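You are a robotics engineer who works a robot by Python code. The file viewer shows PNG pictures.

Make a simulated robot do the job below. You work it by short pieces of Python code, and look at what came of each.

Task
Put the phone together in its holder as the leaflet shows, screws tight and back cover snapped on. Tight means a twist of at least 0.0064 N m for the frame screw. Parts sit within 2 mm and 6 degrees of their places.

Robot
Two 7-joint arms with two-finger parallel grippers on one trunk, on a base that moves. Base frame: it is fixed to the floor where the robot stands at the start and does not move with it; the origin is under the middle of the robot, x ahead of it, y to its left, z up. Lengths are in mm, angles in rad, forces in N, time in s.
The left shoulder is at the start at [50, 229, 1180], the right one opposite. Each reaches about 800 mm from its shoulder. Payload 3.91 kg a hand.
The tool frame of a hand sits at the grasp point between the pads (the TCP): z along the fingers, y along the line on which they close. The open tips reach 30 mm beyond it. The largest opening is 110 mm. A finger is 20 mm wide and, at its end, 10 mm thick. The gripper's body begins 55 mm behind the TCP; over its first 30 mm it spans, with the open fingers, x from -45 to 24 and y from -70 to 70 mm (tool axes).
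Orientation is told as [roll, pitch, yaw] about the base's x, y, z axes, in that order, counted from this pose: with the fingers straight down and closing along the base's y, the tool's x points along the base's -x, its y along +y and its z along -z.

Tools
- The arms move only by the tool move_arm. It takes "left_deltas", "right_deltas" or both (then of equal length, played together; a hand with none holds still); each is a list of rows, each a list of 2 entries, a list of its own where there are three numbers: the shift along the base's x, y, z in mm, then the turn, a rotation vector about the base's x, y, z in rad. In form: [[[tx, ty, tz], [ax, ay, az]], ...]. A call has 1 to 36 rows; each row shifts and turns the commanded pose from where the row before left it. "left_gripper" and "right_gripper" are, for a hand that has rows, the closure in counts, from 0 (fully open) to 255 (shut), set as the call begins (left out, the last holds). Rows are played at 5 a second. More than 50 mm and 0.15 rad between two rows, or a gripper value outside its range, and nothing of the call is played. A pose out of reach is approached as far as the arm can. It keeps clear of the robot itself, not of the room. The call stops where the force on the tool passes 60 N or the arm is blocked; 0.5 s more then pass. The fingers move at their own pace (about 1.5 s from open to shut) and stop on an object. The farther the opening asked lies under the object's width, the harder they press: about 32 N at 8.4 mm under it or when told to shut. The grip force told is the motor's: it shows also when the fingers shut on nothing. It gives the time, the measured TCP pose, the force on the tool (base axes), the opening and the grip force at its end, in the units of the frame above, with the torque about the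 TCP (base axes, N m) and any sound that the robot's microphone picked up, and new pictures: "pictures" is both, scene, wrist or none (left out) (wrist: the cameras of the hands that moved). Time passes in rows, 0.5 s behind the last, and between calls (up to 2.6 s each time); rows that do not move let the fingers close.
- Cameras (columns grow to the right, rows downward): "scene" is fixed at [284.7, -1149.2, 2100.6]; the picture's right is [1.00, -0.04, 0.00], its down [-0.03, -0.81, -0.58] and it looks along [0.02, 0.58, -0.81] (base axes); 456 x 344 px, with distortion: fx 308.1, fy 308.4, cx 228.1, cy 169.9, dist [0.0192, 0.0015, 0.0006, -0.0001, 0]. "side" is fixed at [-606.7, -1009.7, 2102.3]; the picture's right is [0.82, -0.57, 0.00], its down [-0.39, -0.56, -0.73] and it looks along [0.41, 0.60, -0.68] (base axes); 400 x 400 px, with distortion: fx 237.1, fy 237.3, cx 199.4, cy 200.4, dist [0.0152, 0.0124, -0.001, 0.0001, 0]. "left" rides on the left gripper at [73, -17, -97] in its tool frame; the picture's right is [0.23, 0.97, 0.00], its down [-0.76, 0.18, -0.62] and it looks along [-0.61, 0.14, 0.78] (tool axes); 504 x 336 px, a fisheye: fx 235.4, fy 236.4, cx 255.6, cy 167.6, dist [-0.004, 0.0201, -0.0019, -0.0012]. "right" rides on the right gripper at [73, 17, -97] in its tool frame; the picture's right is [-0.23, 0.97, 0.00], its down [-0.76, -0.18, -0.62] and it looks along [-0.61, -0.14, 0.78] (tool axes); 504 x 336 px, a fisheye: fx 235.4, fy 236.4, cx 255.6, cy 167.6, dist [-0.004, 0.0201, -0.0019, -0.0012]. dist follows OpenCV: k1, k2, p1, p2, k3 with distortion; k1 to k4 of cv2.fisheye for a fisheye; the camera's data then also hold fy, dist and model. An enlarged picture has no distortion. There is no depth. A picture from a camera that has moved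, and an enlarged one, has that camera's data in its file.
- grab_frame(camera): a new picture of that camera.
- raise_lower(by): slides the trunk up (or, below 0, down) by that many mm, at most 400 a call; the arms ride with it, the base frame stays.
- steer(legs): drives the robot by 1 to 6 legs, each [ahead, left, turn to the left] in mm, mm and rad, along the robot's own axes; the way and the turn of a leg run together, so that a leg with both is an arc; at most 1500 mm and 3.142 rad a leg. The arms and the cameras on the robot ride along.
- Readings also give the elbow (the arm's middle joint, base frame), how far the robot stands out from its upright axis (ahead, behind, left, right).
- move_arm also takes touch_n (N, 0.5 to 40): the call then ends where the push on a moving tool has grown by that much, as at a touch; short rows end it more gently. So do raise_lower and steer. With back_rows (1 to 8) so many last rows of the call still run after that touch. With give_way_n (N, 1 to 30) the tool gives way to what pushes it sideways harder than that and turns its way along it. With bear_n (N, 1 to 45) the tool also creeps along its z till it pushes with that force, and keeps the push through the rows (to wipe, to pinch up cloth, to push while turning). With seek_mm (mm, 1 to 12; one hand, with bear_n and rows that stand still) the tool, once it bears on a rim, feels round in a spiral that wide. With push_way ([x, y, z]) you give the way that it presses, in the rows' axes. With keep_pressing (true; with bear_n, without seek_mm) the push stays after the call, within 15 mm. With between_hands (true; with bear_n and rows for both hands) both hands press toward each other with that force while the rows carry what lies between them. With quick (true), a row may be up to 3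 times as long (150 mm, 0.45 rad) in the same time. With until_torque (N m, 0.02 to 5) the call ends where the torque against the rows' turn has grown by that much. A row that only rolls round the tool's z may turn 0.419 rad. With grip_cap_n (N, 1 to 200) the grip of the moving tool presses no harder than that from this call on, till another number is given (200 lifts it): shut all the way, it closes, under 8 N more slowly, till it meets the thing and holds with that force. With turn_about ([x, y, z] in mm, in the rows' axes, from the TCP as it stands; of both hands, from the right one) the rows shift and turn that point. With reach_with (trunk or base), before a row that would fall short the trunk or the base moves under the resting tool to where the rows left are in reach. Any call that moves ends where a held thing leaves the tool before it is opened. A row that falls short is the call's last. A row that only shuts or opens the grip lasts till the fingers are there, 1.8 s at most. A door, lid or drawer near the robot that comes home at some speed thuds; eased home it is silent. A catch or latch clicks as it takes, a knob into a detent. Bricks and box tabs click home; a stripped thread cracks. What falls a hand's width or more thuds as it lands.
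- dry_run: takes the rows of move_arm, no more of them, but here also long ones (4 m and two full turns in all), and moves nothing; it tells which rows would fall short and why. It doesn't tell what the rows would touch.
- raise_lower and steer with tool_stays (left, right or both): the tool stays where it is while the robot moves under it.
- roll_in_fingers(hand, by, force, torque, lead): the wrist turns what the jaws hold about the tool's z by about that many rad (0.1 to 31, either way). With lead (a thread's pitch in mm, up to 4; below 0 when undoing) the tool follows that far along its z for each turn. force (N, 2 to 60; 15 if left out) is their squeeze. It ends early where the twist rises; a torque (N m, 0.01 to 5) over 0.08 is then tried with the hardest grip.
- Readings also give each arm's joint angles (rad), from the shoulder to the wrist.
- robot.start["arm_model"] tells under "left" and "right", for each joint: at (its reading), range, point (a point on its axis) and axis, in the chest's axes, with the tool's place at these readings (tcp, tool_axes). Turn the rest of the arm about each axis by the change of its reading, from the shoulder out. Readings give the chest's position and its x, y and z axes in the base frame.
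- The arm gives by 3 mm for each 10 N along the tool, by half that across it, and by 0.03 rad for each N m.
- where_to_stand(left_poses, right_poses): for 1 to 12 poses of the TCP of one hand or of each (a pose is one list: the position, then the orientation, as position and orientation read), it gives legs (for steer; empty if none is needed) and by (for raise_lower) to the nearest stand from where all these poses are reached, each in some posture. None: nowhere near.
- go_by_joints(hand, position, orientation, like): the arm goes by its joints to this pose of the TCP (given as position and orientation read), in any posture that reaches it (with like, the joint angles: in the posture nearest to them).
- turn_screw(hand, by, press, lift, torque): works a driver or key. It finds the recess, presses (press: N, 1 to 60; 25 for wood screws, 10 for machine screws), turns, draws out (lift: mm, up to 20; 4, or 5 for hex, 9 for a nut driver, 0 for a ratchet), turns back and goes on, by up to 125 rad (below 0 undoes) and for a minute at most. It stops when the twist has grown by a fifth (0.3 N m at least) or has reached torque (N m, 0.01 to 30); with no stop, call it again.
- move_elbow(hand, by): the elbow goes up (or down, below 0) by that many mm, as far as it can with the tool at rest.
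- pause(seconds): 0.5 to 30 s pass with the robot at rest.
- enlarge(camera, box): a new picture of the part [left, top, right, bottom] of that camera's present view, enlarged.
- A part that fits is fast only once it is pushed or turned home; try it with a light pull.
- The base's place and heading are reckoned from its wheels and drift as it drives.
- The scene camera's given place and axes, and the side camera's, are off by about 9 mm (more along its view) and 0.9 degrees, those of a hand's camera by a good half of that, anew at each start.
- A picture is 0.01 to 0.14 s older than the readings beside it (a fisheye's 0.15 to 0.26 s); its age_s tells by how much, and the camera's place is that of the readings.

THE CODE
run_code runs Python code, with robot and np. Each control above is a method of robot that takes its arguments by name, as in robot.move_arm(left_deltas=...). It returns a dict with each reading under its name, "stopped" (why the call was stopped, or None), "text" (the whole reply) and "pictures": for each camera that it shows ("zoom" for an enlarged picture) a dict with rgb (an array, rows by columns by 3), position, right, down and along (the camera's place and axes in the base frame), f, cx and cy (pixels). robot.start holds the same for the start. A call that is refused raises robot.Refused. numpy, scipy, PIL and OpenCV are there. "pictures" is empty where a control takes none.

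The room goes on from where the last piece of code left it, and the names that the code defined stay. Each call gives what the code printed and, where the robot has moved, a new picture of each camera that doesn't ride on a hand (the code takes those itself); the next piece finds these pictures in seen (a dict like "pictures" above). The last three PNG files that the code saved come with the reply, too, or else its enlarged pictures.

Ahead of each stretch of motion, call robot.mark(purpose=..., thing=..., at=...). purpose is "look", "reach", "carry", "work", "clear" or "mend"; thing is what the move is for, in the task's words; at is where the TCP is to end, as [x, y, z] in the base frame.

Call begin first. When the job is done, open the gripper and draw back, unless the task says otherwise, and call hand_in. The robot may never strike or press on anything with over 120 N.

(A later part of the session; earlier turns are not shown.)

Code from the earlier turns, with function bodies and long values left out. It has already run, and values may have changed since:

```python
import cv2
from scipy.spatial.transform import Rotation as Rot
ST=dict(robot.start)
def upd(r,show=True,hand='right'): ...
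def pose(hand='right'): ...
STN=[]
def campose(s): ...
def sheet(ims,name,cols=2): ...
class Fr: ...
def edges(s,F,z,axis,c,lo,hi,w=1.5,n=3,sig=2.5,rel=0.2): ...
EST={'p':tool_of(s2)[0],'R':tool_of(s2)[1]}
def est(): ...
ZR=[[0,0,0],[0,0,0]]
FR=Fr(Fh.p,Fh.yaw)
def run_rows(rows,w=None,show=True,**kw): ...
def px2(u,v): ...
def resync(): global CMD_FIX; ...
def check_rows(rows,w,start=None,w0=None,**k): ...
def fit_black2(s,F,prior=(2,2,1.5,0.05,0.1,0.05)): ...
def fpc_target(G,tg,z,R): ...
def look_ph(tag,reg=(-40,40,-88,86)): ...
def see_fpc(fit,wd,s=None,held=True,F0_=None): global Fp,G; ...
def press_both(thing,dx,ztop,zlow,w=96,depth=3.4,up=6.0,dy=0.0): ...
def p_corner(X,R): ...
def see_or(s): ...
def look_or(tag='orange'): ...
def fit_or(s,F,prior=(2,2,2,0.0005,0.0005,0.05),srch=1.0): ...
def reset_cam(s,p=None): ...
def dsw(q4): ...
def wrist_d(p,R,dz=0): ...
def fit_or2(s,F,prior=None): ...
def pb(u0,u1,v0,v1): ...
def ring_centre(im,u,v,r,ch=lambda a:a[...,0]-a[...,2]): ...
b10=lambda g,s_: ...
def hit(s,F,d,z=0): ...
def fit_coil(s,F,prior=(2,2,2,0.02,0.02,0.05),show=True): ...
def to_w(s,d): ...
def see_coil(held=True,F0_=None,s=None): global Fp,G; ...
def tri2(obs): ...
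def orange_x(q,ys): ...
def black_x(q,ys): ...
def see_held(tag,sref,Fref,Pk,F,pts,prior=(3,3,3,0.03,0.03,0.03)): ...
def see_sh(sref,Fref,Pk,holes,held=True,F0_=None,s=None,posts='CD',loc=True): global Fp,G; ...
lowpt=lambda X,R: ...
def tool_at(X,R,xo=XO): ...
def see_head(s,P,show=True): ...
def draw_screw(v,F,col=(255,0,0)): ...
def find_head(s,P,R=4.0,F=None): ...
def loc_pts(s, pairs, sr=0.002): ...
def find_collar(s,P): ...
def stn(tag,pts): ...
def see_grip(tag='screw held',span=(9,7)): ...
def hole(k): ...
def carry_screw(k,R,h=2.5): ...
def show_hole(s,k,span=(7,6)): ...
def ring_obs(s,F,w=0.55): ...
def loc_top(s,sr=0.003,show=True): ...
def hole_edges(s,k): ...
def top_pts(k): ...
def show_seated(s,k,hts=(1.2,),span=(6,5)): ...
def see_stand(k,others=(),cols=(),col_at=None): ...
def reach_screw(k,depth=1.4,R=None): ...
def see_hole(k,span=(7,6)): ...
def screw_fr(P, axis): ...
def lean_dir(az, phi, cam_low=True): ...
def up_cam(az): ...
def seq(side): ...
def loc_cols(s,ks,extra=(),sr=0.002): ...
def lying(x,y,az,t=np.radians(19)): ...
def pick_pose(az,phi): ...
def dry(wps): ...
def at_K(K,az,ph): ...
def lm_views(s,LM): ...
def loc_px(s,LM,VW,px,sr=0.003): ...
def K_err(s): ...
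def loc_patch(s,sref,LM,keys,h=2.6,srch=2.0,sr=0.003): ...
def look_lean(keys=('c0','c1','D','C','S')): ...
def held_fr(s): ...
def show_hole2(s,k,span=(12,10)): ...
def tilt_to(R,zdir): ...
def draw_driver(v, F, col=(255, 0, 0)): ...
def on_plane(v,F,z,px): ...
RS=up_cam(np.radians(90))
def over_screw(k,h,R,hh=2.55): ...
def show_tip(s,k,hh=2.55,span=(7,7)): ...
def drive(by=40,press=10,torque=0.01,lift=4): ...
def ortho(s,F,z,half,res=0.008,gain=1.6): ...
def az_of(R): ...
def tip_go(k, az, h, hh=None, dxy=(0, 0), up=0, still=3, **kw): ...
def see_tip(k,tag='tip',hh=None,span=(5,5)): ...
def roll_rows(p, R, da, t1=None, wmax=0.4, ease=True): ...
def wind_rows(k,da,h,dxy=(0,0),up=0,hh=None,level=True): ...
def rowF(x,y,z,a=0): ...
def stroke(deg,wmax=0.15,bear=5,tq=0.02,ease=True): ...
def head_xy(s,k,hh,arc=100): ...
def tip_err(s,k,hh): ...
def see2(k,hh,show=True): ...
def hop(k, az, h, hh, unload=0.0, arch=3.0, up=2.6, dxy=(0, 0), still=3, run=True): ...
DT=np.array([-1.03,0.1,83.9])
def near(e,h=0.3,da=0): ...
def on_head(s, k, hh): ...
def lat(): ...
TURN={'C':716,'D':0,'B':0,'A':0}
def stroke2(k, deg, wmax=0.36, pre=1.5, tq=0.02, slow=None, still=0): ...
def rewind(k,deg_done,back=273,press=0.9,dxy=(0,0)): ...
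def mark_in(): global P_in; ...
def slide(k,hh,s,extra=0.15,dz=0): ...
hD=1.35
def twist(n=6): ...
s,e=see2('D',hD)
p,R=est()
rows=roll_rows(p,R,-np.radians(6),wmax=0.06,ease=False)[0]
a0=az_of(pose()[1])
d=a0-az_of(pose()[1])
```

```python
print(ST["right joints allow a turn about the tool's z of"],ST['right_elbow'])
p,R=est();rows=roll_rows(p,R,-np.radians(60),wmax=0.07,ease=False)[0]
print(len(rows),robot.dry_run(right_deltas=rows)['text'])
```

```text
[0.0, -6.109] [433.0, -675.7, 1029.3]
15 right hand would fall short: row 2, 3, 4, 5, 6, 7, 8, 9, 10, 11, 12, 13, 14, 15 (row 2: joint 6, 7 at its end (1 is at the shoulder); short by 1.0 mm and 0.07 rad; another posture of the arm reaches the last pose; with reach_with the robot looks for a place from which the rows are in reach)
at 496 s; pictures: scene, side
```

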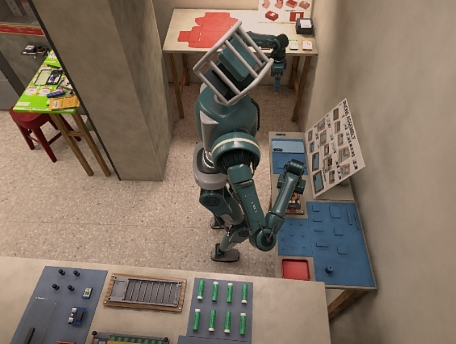

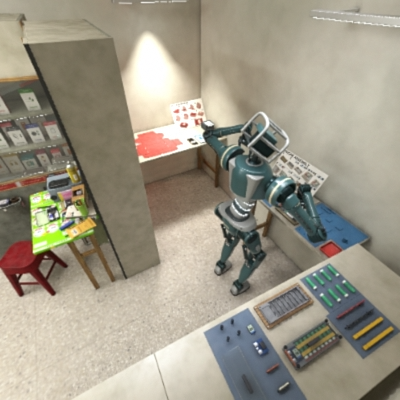

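```python
P_in=(EST['p']+EST['R']@DT+FR.R@np.array([0.1,-0.8,0]),az_of(EST['R']),5.0)
r=rewind('D',0,back=183,press=0.7)
s,e=see2('D',hD);print(on_head(s,'D',hD),lat())
```

```text
t 499.5 p [582.9, -435.1, 946.7] o [0.004, -0.005, -1.885] F [1.2, 0.6, -0.2] M [0.03, -0.01, -0.03] w 15.1 g 31.8 chest [294.7, -218.8, 1222.7]  
  top: ring 87 feats 5 res 0.37 move [-0.26 -0.16  0.08  0.87 -1.35  0.12] sd [0.58 0.35 0.15 1.88 3.04 0.42]
tip from head [ 0.08  0.32 -0.24] head at [ 0.09 -0.15] 0.25 az 77.2
[0.12  0.409] [0.299 0.433]
at 500 s; pictures: scene, side, c.png
```

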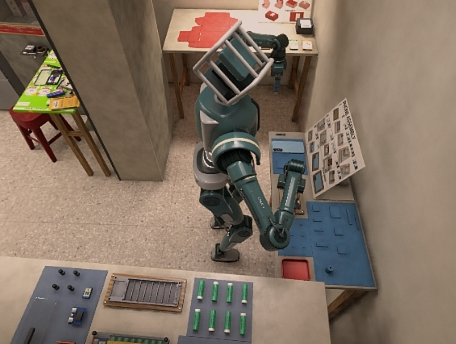

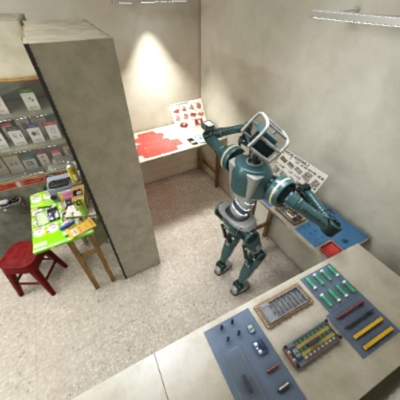

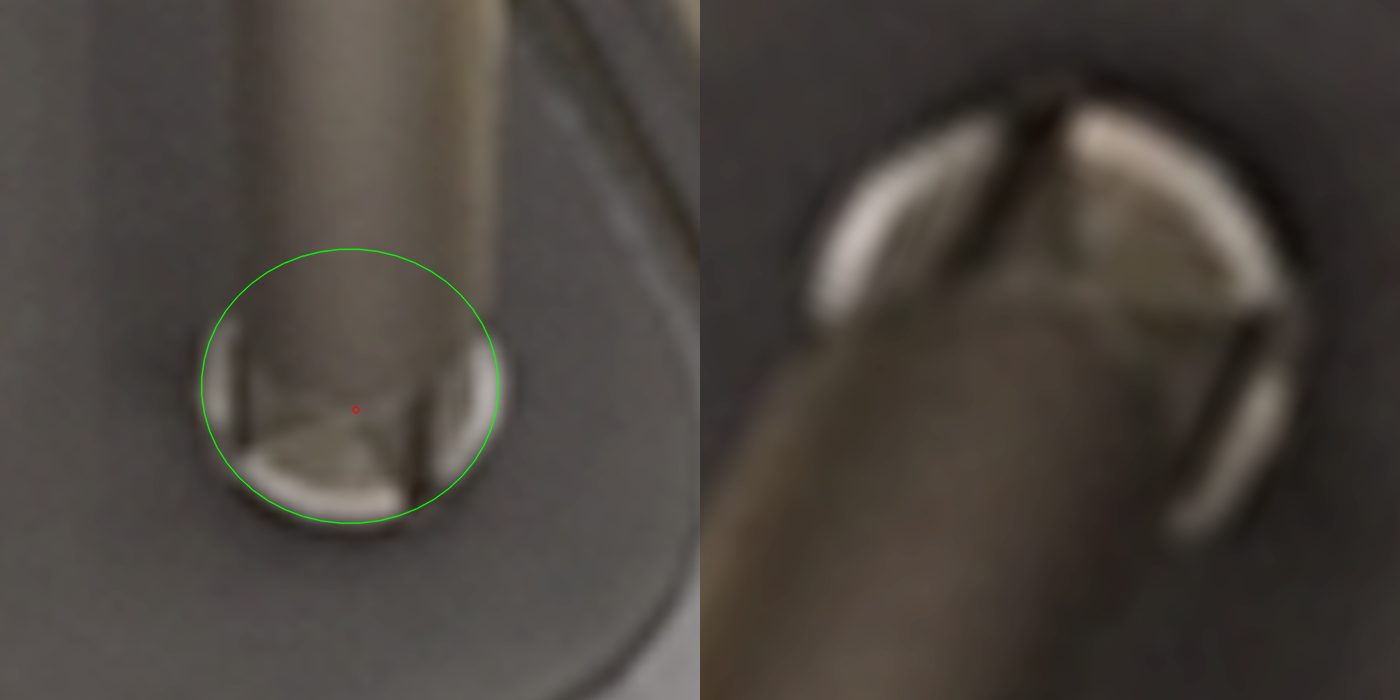

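```python
TURN['D']-=3
r=stroke2('D',125,wmax=0.07)
```

```text
t 506.7 p [582.5, -438.5, 947.0] o [0.005, 0.01, 2.217] F [0.1, -4.3, -0.2] M [-0.36, -0.02, 0.02] w 15.1 g 32.4 chest [294.2, -220.2, 1222.8]  
turned 125.0 of 125.0, total 937.0, az -48.1 q7 2.093 side [ 0.6 -4.3]
at 507 s; pictures: scene, side
```

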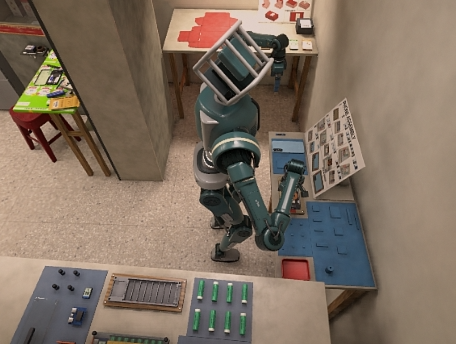

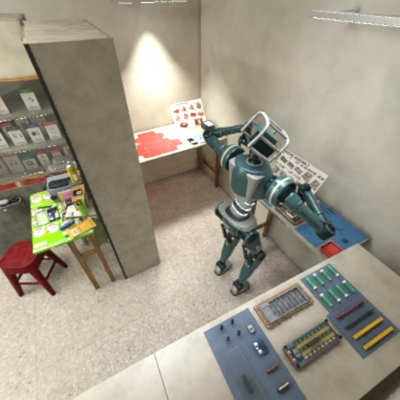

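```python
E0=est();s,e=see2('D',hD,show=False);print(on_head(s,'D',hD),lat())
Fd=Fr(hole('D'),FR.yaw);qs=[q for q in STN if q['tag']=='tip D'];print([q['id'] for q in qs])
sel=[qs[0],qs[4],qs[5],qs[-4],qs[-2],qs[-1]]
ims=[ortho(q,Fd,0,6,res=0.02,gain=1.5) for q in sel]
for im in ims: cv2.drawMarker(im,(300,300),(255,0,0),cv2.MARKER_CROSS,20,1)
sheet(ims,'c.png',cols=3)
for q in qs:
    C_=Fd.inv(campose(q)[0]);c,_=head_xy(q,'D',1.6);sl=-C_[:2]/C_[2]
    print(q['id'],sl.round(3),'head@0',(c+1.4*sl).round(2),'X-',edges(q,Fd,0,0,-4.5,-4.5,-2.0,w=0.8,n=2),'Y+',edges(q,Fd,0,1,4.5,0.5,3,w=0.8,n=2))
```

```text
top: ring 90 feats 10 res 0.61 move [ 0.1  -0.13 -0.23  1.02  0.54 -0.01] sd [0.37 0.14 0.27 1.14 1.96 0.3 ]
tip from head [-0.06  0.52 -1.89] head at [0.3  0.18] 0.25 az -47.8
[ 0.321 -0.201] [ 0.576 -4.255]
[199, 200, 201, 202, 203, 204, 205, 206, 207, 208, 209, 210, 211, 212, 213, 214]
199 [ 0.342 -0.219] head@0 [ 0.57 -0.49] X- [(-5.22, -1.6), (-4.58, 2.4)] Y+ [(4.52, -1.6), (4.81, 3.6)]
200 [ 0.345 -0.221] head@0 [ 0.45 -0.4 ] X- [(-4.94, -1.6), (-4.65, 2.4)] Y+ [(4.51, -1.6), (4.8, 3.7)]
201 [ 0.356 -0.227] head@0 [ 0.38 -0.41] X- [(-5.02, -1.5), (-4.7, 2.7)] Y+ [(4.54, -1.7), (4.83, 3.4)]
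202 [ 0.36 -0.22] head@0 [ 0.5  -0.49] X- [(-5.23, -1.3), (-4.65, 2.4)] Y+ [(4.52, -1.5), (4.79, 3.3)]
203 [0.421 0.01 ] head@0 [0.62 0.1 ] X- [(-4.96, 1.0), (-4.61, 2.5)] Y+ [(4.77, 4.9)]
204 [0.413 0.007] head@0 [0.4  0.07] X- [(-5.05, 1.0), (-4.63, 2.5)] Y+ [(4.77, 4.2)]
205 [0.41  0.009] head@0 [0.51 0.04] X- [(-5.24, -1.9), (-4.54, 2.1)] Y+ [(4.41, -1.3), (4.72, 5.0)]
206 [0.417 0.011] head@0 [0.4  0.04] X- [(-5.07, 1.0), (-4.64, 2.6)] Y+ [(4.76, 4.8)]
207 [0.41  0.004] head@0 [0.45 0.04] X- [(-5.22, -2.0), (-4.53, 2.6)] Y+ [(4.4, -1.3), (4.69, 5.0)]
208 [0.419 0.001] head@0 [0.47 0.  ] X- [(-4.91, 2.0), (-4.6, 1.9)] Y+ [(4.71, 3.1)]
209 [0.421 0.007] head@0 [0.47 0.04] X- [(-5.18, -2.4), (-4.52, 2.5)] Y+ [(4.73, 5.4)]
210 [ 0.425 -0.029] head@0 [ 0.42 -0.07] X- [(-5.26, -0.9), (-4.64, 2.5)] Y+ [(4.69, 4.5)]
211 [-0.212  0.377] head@0 [0.06 0.59] X- [(-4.87, -3.4), (-4.36, 1.6)] Y+ [(4.73, 2.3)]
212 [0.173 0.378] head@0 [0.42 0.68] X- [(-4.34, -7.6), (-3.99, 3.1)] Y+ [(3.99, 0.6), (4.49, 0.5)]
213 [-0.185 -0.367] head@0 [-0.14 -0.57] X- [(-5.22, -2.2), (-4.44, 1.9)] Y+ [(4.51, -3.5), (4.86, 4.6)]
214 [-0.202  0.378] head@0 [0.08 0.62] X- [(-4.94, -3.4), (-4.46, 3.1)] Y+ [(4.78, 3.0)]
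at 507 s; pictures: c.png
```

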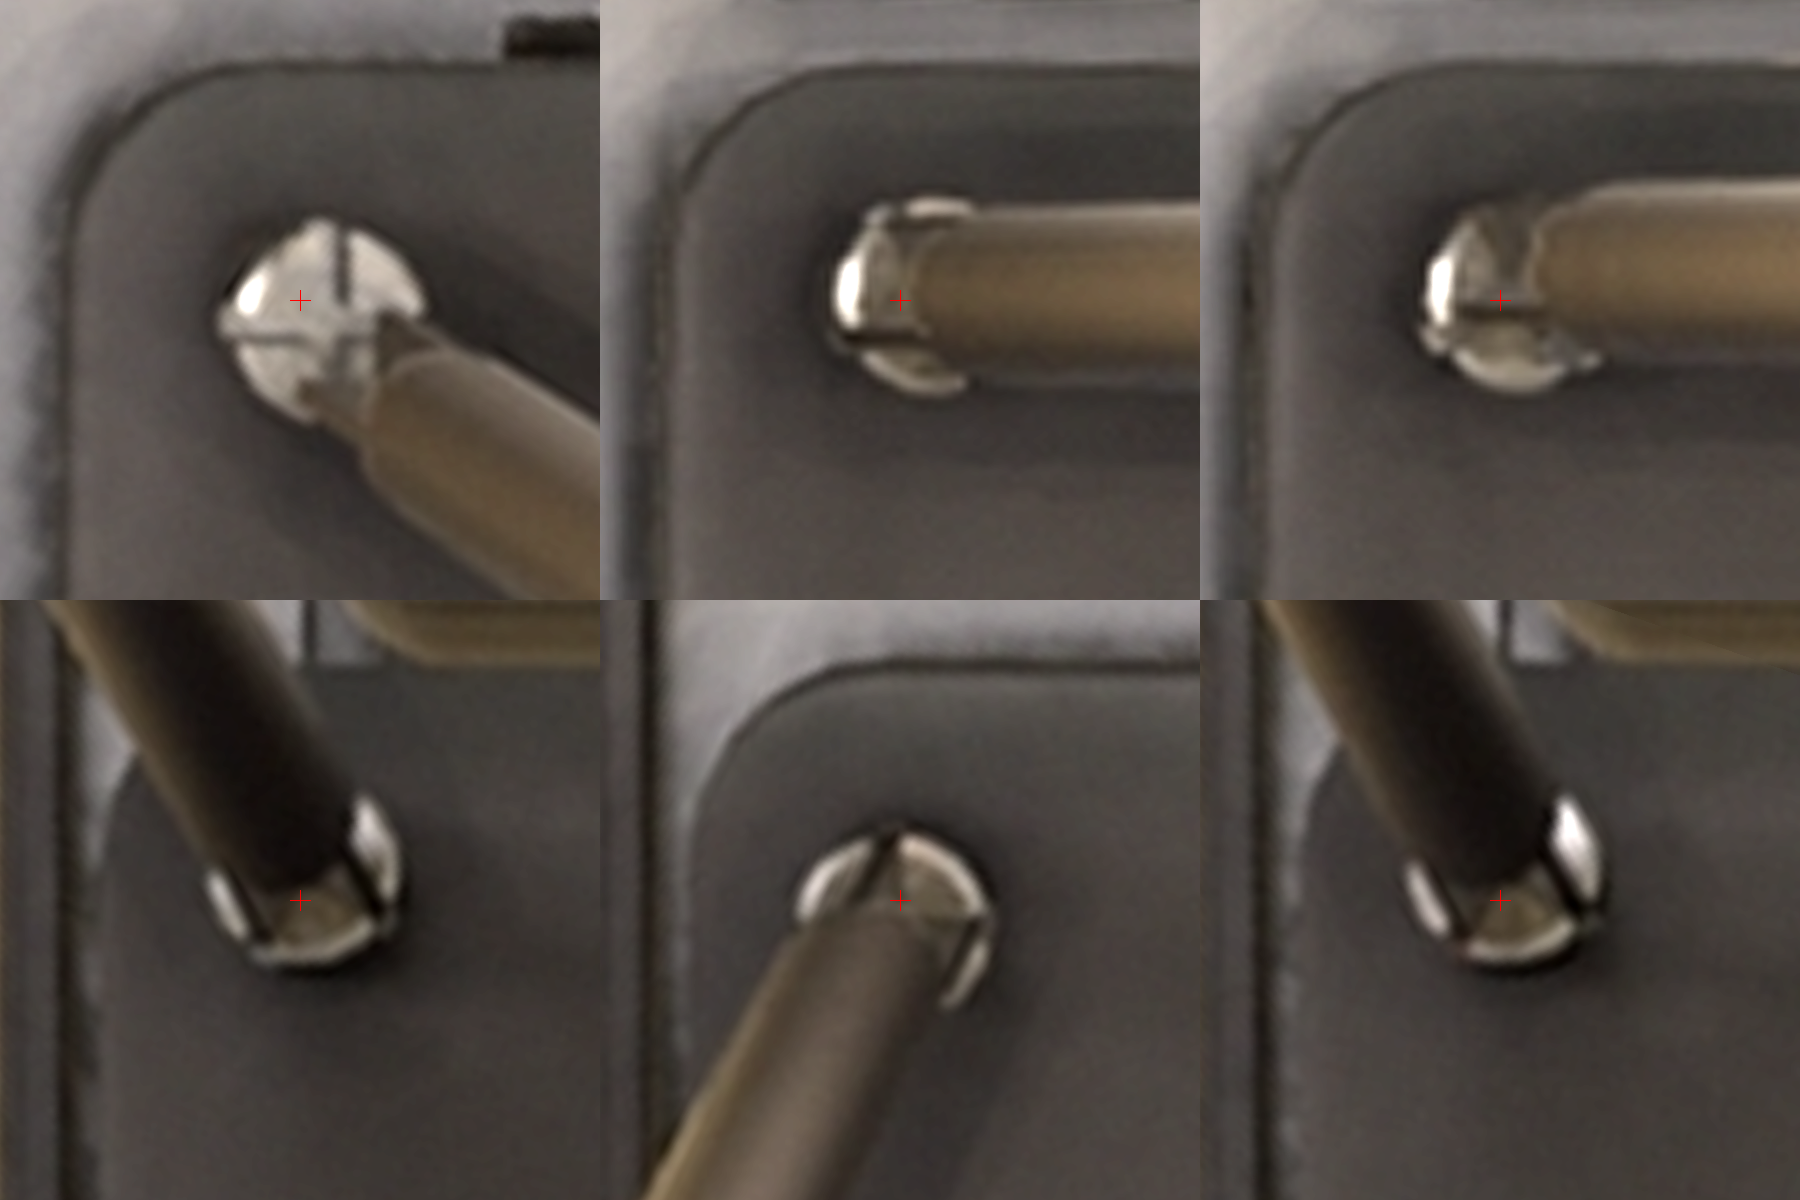

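```python
EST['p']=E0[0].copy();EST['R']=E0[1].copy()
r=stroke2('D',44,wmax=0.15)
if not r['stopped']:
    P_in=(EST['p']+EST['R']@DT+FR.R@np.r_[0.3*lat(),0],az_of(EST['R']),ST['right_force'][2])
    r=rewind('D',0,back=273,press=0.8)
    s,e=see2('D',hD);print(on_head(s,'D',hD),lat())
```

```text
t 508.8 p [582.3, -438.6, 946.2] o [-0.002, 0.005, 1.444] F [-1.1, -1.8, 2.9] M [-0.19, 0.04, 0.03] w 15.1 g 31.8 chest [294.4, -218.9, 1220.5]  
turned 44.3 of 44.0, total 981.3, az -92.4 q7 2.836 side [-0.4 -2.2]
t 512.8 p [582.4, -439.1, 946.0] o [0.0, -0.01, -0.072] F [3.0, 0.1, 0.8] M [0.03, -0.18, -0.02] w 15.1 g 32.3 chest [294.8, -218.4, 1221.0]  
  top: ring 82 feats 5 res 0.37 move [ 0.04  0.02  0.06 -0.09  0.31 -0.1 ] sd [0.3  0.39 0.35 1.58 1.86 0.98]
tip from head [ 2.05 -1.42 -0.09] head at [-0.3  -0.06] 0.26 az -179.5
[ 2.013 -1.416] [2.28  0.502]
at 513 s; pictures: scene, side, c.png
```

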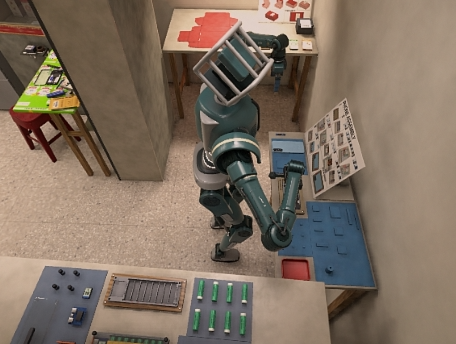

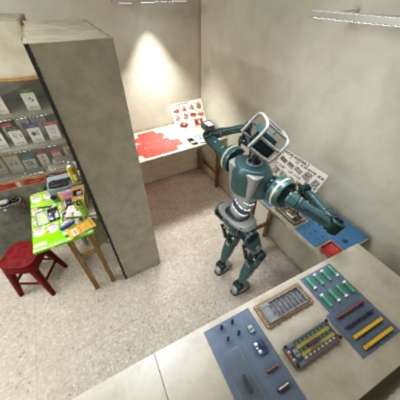

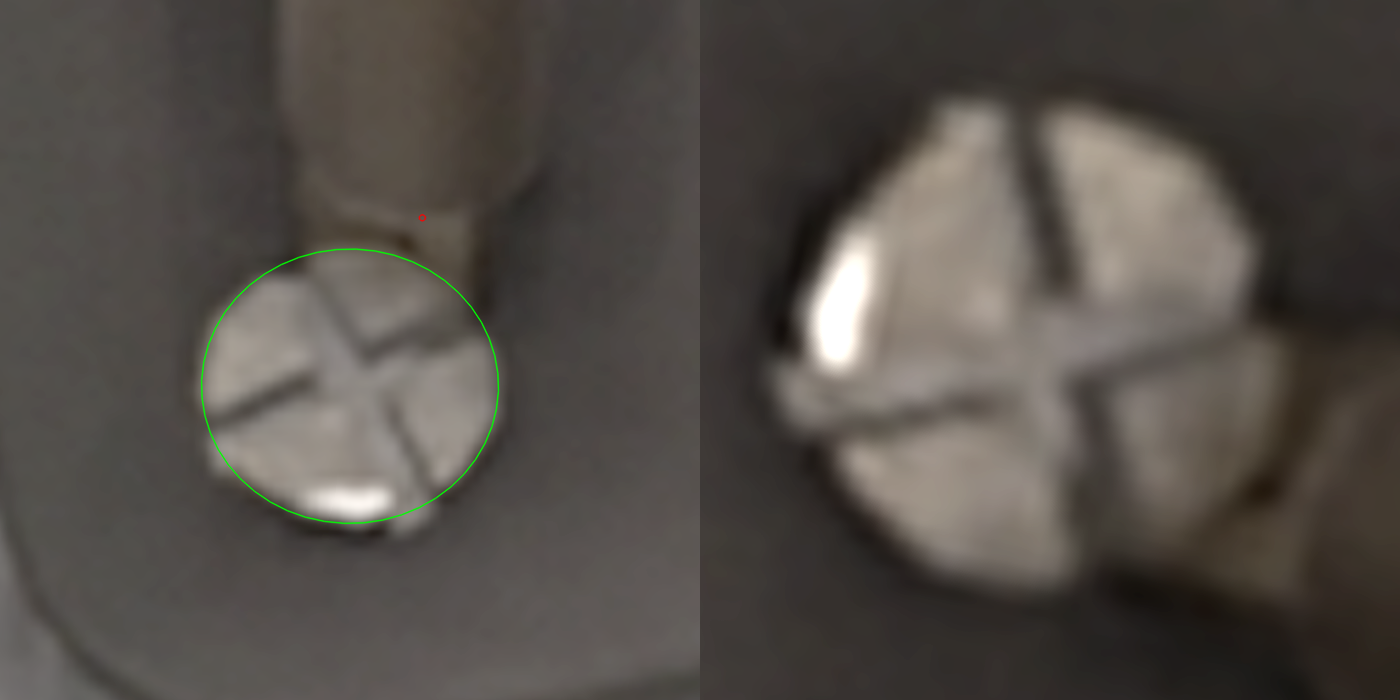

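```python
s_off=s
r=run_rows([rowF(0.3,0,1.6),rowF(0,0,1.0,-0.05),rowF(-1.5,1.5,0,-0.06)]+[ZR]*3)
s,e=see2('D',hD);print(on_head(s,'D',hD),lat())
for q in (s_off,s):
    C_=Fd.inv(campose(q)[0]);c,_=head_xy(q,'D',1.6);sl=-C_[:2]/C_[2]
    print(q['id'],sl.round(3),'head@0',(c+1.4*sl).round(2),'X-',edges(q,Fd,0,0,-4.5,-4.5,-2.0,w=0.8,n=2),'Y+',edges(q,Fd,0,1,4.5,0.5,3,w=0.8,n=2))
```

```text
t 514.1 p [580.5, -437.3, 948.6] o [-0.005, 0.0, -0.181] F [-0.2, 0.5, 0.0] M [0.01, -0.02, 0.0] w 15.1 g 32.0 chest [294.5, -218.5, 1221.0]  
  top: ring 88 feats 5 res 0.36 move [ 0.   -0.02  0.    0.06  0.01  0.04] sd [0.29 0.38 0.32 1.51 1.79 0.94]
tip from head [-0.24 -0.71  2.05] head at [-0.18 -0.03] 0.24 az 174.4
[ 0.567 -0.998] [0.133 0.207]
215 [ 0.403 -0.09 ] head@0 [ 0.17 -0.16] X- [(-5.24, -1.0), (-4.67, 2.6)] Y+ [(4.72, 5.2)]
216 [ 0.387 -0.135] head@0 [ 0.27 -0.19] X- [(-5.23, -2.0), (-4.59, 2.4)] Y+ [(4.44, -1.4), (4.75, 4.9)]
at 514 s; pictures: scene, side, c.png
```

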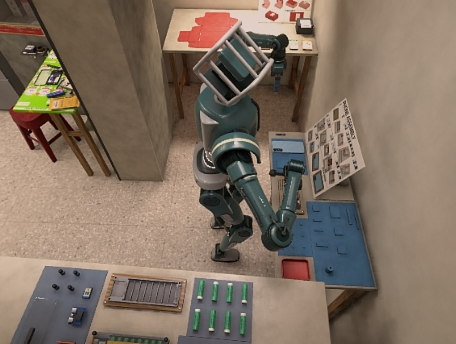

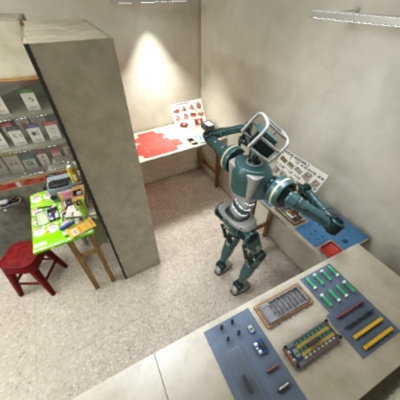

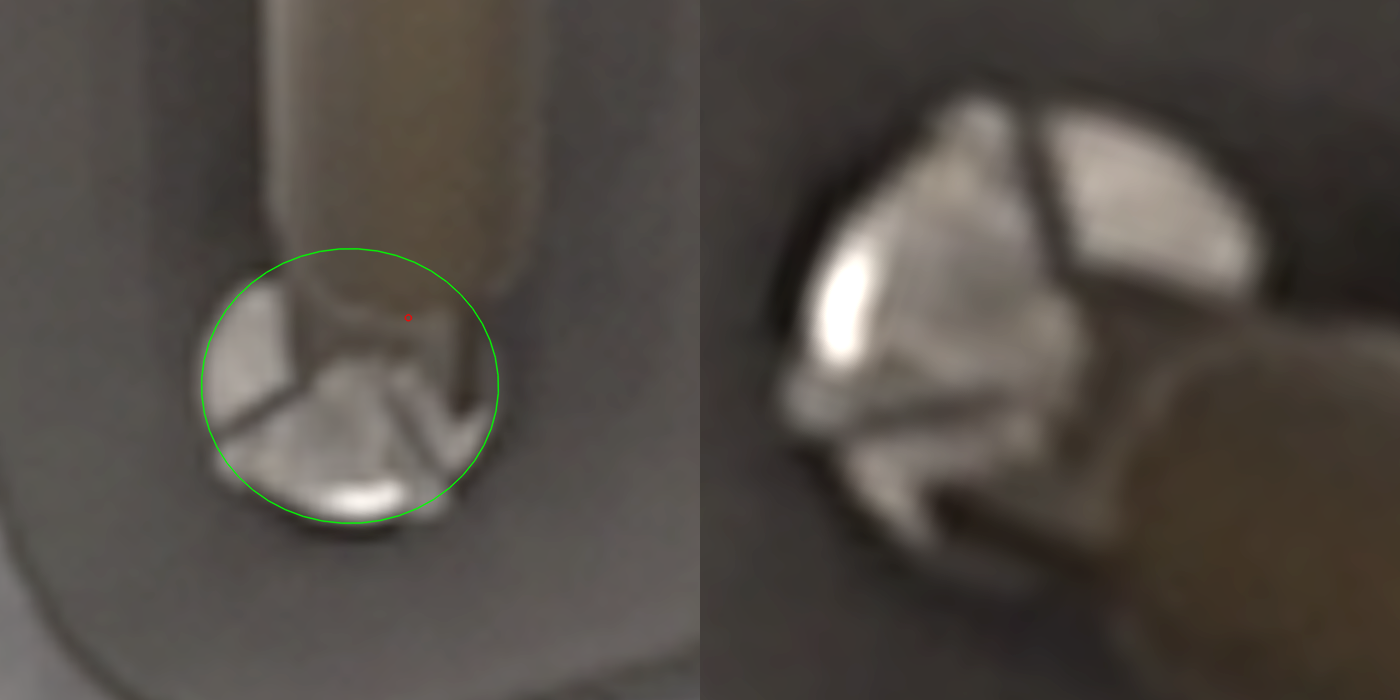

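```python
hD=1.15
r=run_rows([rowF(-0.2,0.85,-0.9),rowF(0,0,-0.9),rowF(0,0,-0.7)]+[ZR]*3)
s,e=see2('D',hD);print(on_head(s,'D',hD),lat())
```

```text
t 515.4 p [580.5, -438.4, 946.6] o [-0.004, 0.003, -0.18] F [-1.9, -0.6, 5.0] M [-0.03, 0.12, 0.0] w 15.1 g 31.8 chest [293.9, -219.0, 1221.0]  
  top: ring 87 feats 5 res 0.42 move [-0.25  0.05 -0.18 -0.11 -1.38 -0.15] sd [0.3  0.4  0.32 1.58 1.83 0.99]
tip from head [ 0.05 -0.35  1.19] head at [-0.18  0.  ] 0.24 az 174.4
[ 0.518 -0.521] [-1.483 -0.534]
at 515 s; pictures: scene, side, c.png
```

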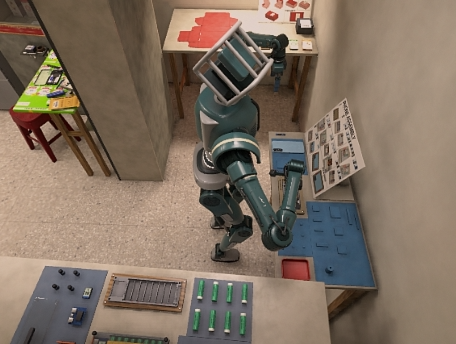

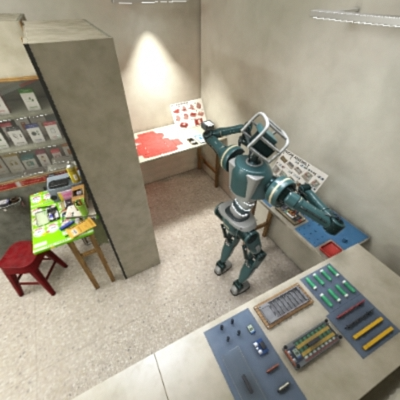

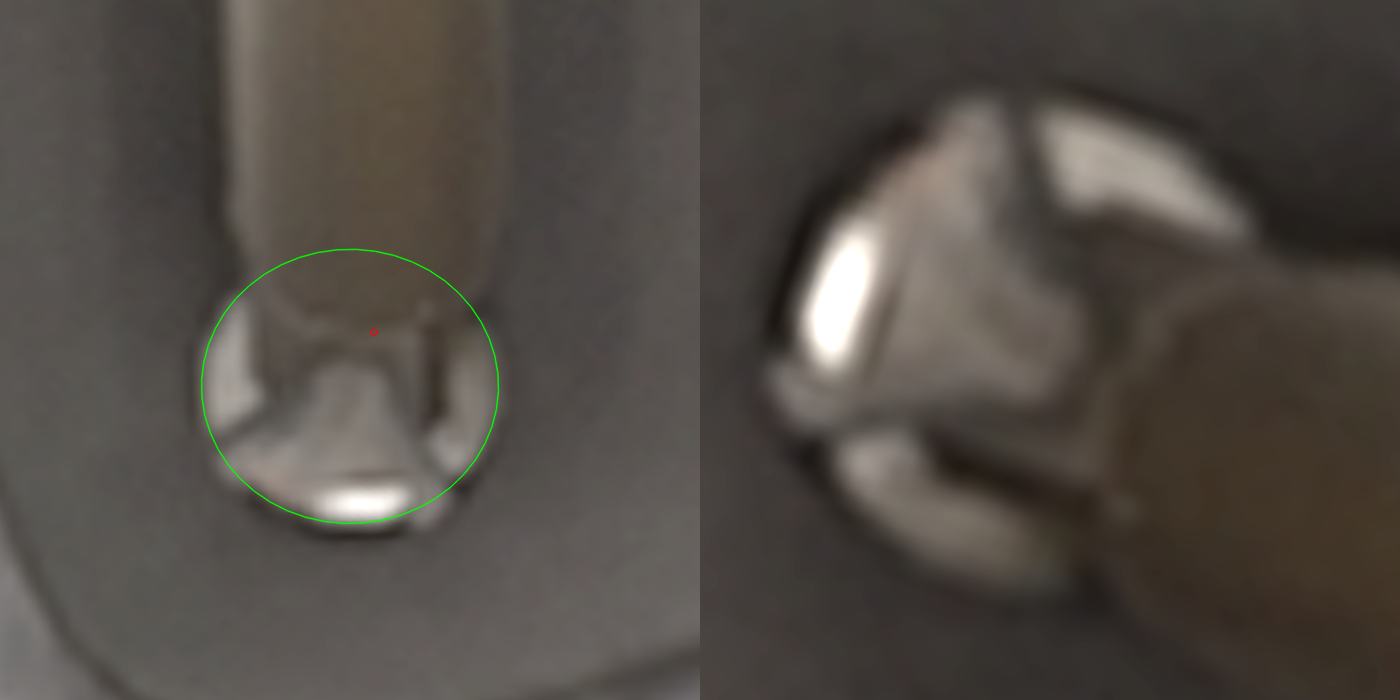

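```python
s,e=slide('D',hD,s,extra=0.1,dz=0.3)
```

```text
offset [ 0.68 -0.58] slide [-1.68  0.8 ]
t 517.3 p [579.8, -437.2, 948.2] o [-0.007, -0.01, -0.182] F [2.3, -1.6, 3.8] M [-0.16, -0.19, 0.01] w 15.1 g 32.0 chest [294.4, -219.2, 1221.0]  
  top: ring 86 feats 5 res 0.36 move [ 0.12 -0.03  0.07  0.08  0.63  0.11] sd [0.29 0.4  0.32 1.57 1.78 0.98]
tip from head [-0.81  0.3   1.41] head at [-0.15 -0.09] 0.22 az 174.3
[-0.254  0.093] [ 2.419 -1.643]
at 517 s; pictures: scene, side, c.png
```

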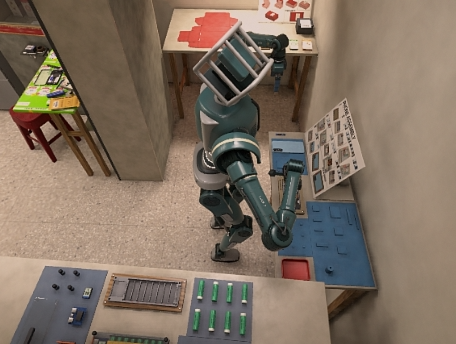

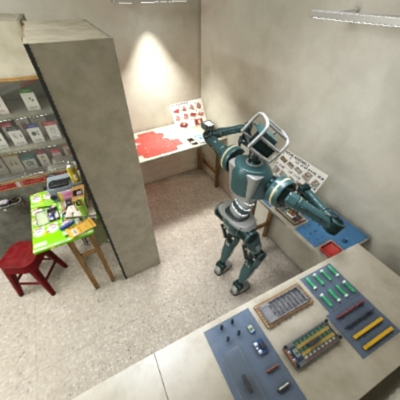

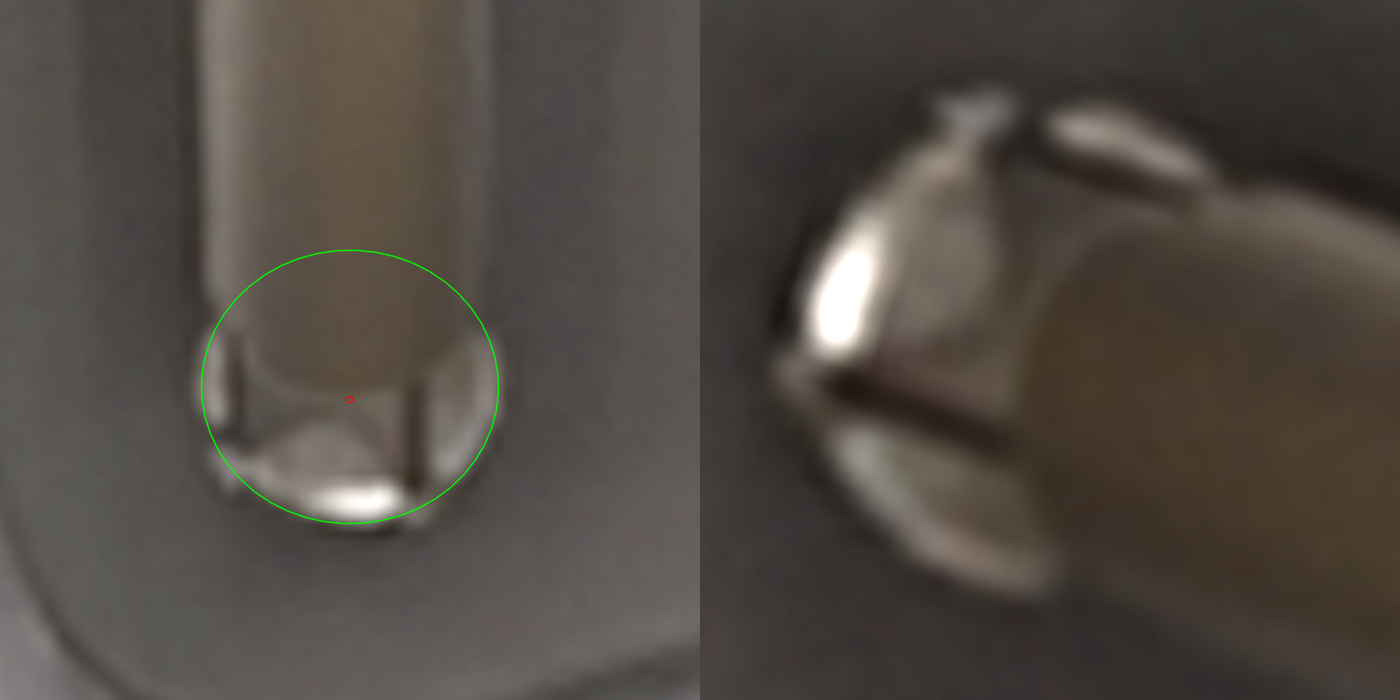

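```python
TURN['D']=981+7
r=stroke2('D',245,wmax=0.13,pre=2.0)
EST['p']=hole('D')+[0,0,hD-0.5]-EST['R']@DT
s,e=see2('D',hD);print(on_head(s,'D',hD),lat())
```

```text
t 523.7 p [582.2, -437.8, 947.0] o [-0.004, 0.015, 2.737] F [0.0, 0.1, 0.4] M [0.01, -0.08, 0.01] w 15.1 g 32.3 chest [294.4, -219.1, 1220.7] stopped in row 28 (right hand): the torque grew by the amount asked; the commanded pose is now the measured one ['stopped in row 28 (right hand): the torque grew by the amount asked; the commanded pose is now the measured one']
turned 192.8 of 245.0, total 1180.8, az -18.3 q7 1.59 side [0.7 0.2]
  top: ring 96 feats 10 res 0.56 move [ 0.16 -0.03 -0.04  0.18  0.87 -0.01] sd [0.42 0.18 0.24 1.2  2.26 0.29]
tip from head [-0.05  0.1  -1.15] head at [0.18 0.18] 0.23 az -18.4
[ 0.347 -0.174] [0.749 0.18 ]
at 524 s; pictures: scene, side, c.png
```

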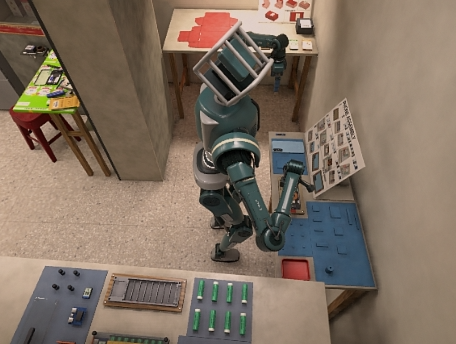

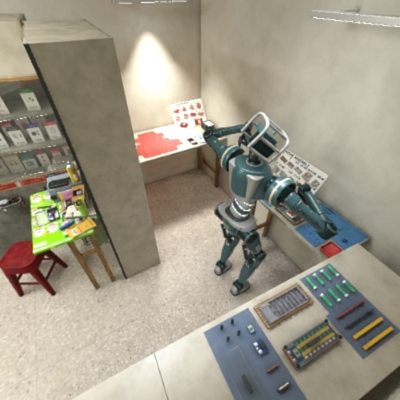

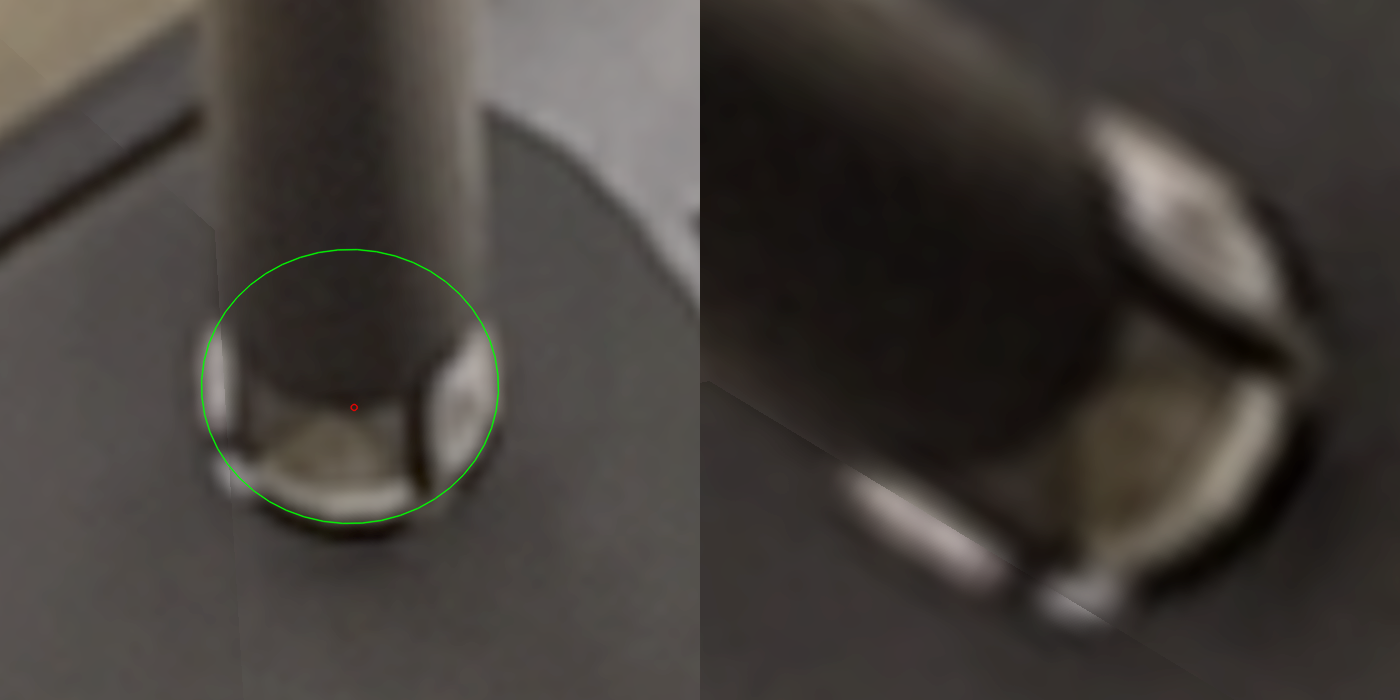

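```python
def confirm():
    p,R=est();rows=roll_rows(p,R,-np.radians(14),wmax=0.04,ease=False)[0];a0=az_of(pose()[1]);r=run_rows(rows,until_torque=0.02,bear_n=4);print('turned %.1f'%(a0-az_of(pose()[1])));return r
r=confirm()
```

```text
t 524.7 p [582.1, -437.7, 947.0] o [-0.003, 0.017, 2.698] F [0.3, -0.6, 0.5] M [-0.01, 0.01, 0.03] w 15.1 g 31.8 chest [294.3, -219.2, 1220.7] stopped in row 3 (right hand): the torque grew by the amount asked; the commanded pose is now the measured one ['stopped in row 3 (right hand): the torque grew by the amount asked; the commanded pose is now the measured one']
turned 2.2
at 525 s; pictures: scene, side
```

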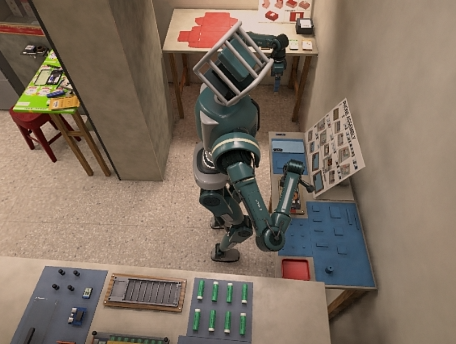

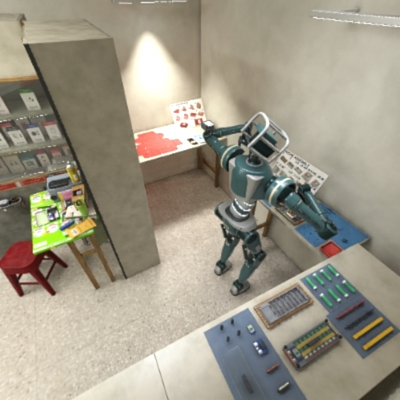

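```python
EST['R']=pose()[1];EST['p']=hole('D')+[0,0,0.2]-EST['R']@DT;resync()
rows=hop('B',251.4,1.2,2.1,unload=0.09,run=False,arch=5);print(len(rows))
def full_test(rows,k):
    p,R=est()
    for d,v in rows: p=p+d;R=Rot.from_rotvec(v).as_matrix()@R
    # long rows for the test
    big=[];pp,RR=est()
    for i in range(0,len(rows),4):
        d=np.sum([r_[0] for r_ in rows[i:i+4]],0);Q=Rot.identity()
        for r_ in rows[i:i+4]: Q=Rot.from_rotvec(r_[1])*Q
        big.append([d.tolist(),Q.as_rotvec().tolist()])
    return big
big=full_test(rows,'B');more=[[[0,0,0],[0,0,-np.radians(50)]]]*6+[[[0,0,0],[0,0,-np.radians(10)]]]*6
print(len(big),robot.dry_run(right_deltas=big+more)['text'])
check_rows(rows,15,driver=False)
```

```text
19
5 right hand would fall short: row 16, 17 (row 16: joint 6, 7 at its end (1 is at the shoulder); short by 2.0 mm and 0.087 rad; another posture of the arm reaches the last pose; with reach_with the robot looks for a place from which the rows are in reach)
clear: driver, its stand, leaflet, wall, lowest z [999.  290.1 127.8 233.4  64.3] at [ 0  0 18  3  0] of 19
at 525 s; pictures: scene, side
```

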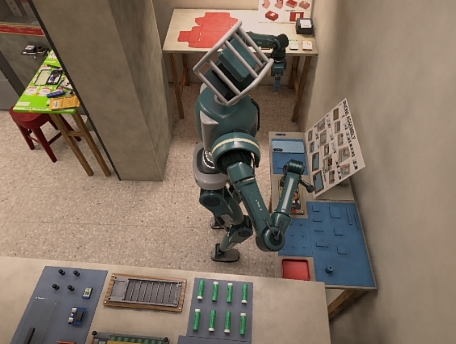

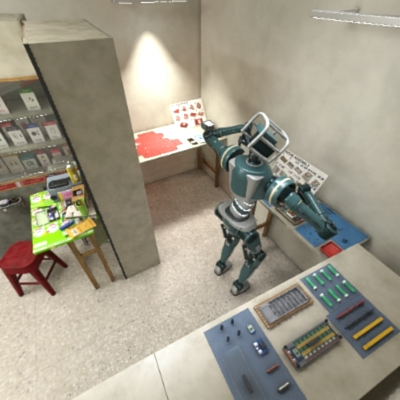

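```python
robot.mark(purpose='carry',thing='screwdriver',at=over_screw('B',-0.9,RS,2.1).round(1).tolist())
r=hop('B',251.4,1.5,2.1,unload=0.09,arch=5)
s,e=see2('B',2.1);print(on_head(s,'B',2.1),ST['right_joint angles'])
```

```text
t 529.2 p [606.3, -348.7, 952.0] o [0.0, -0.006, 1.16] F [0.3, -0.7, -0.3] M [-0.01, 0.0, 0.01] w 15.1 g 32.5 chest [294.4, -219.1, 1221.4]  
  top: ring 96 feats 6 res 0.56 move [ 0.   -0.1  -0.04  0.48 -0.06  0.23] sd [0.43 0.37 0.23 1.69 2.32 1.12]
tip from head [-0.2   0.46  4.34] head at [0.27 0.  ] 0.24 az -108.4
[0.802 2.087] [1.094, 0.766, -1.379, 2.286, -1.925, 1.677, -2.826]
at 529 s; pictures: scene, side, c.png
```

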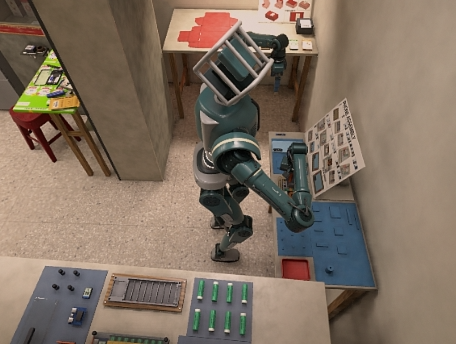

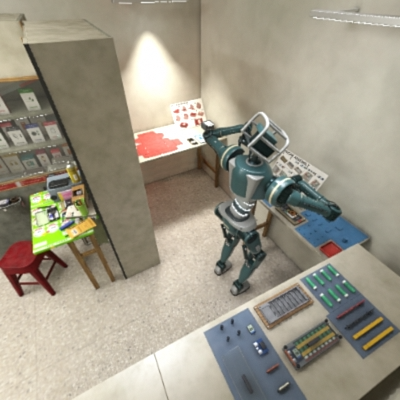

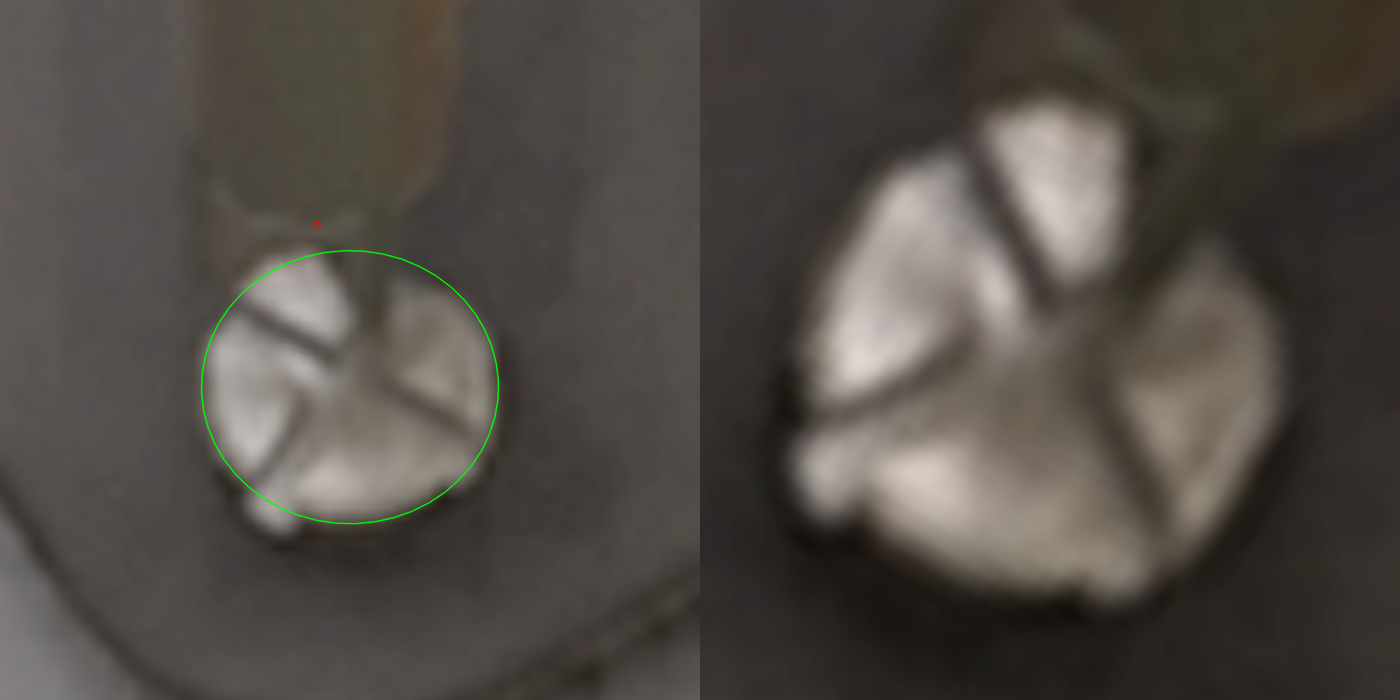

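```python
robot.mark(purpose='work',thing='frame screw',at=over_screw('B',-1.9,RS,2.1).round(1).tolist())
p,R=est();rows,_,_=roll_rows(p,R,np.radians(187.9-251.6),p+R@DT+FR.R@[-0.25,-1.15,-1.2])
r=run_rows(rows+[rowF(0,0,-1.2),rowF(0,0,-0.8)]+[ZR]*3)
hB=2.1;s,e=see2('B',hB);print(on_head(s,'B',hB),lat())
```

```text
t 530.9 p [607.1, -348.2, 948.6] o [-0.002, 0.002, 0.051] F [-1.1, 1.3, 5.7] M [0.0, 0.12, -0.01] w 15.1 g 32.4 chest [294.0, -219.1, 1221.4]  
  top: ring 69 feats 5 res 0.42 move [-0.07 -0.1   0.03  0.44 -0.28  0.2 ] sd [0.36 0.41 0.43 2.08 2.   0.99]
tip from head [-1.05  0.11  0.84] head at [-0.12 -0.21] 0.2 az -171.9
[-0.699  0.066] [-1.38   0.143]
at 531 s; pictures: scene, side, c.png
```

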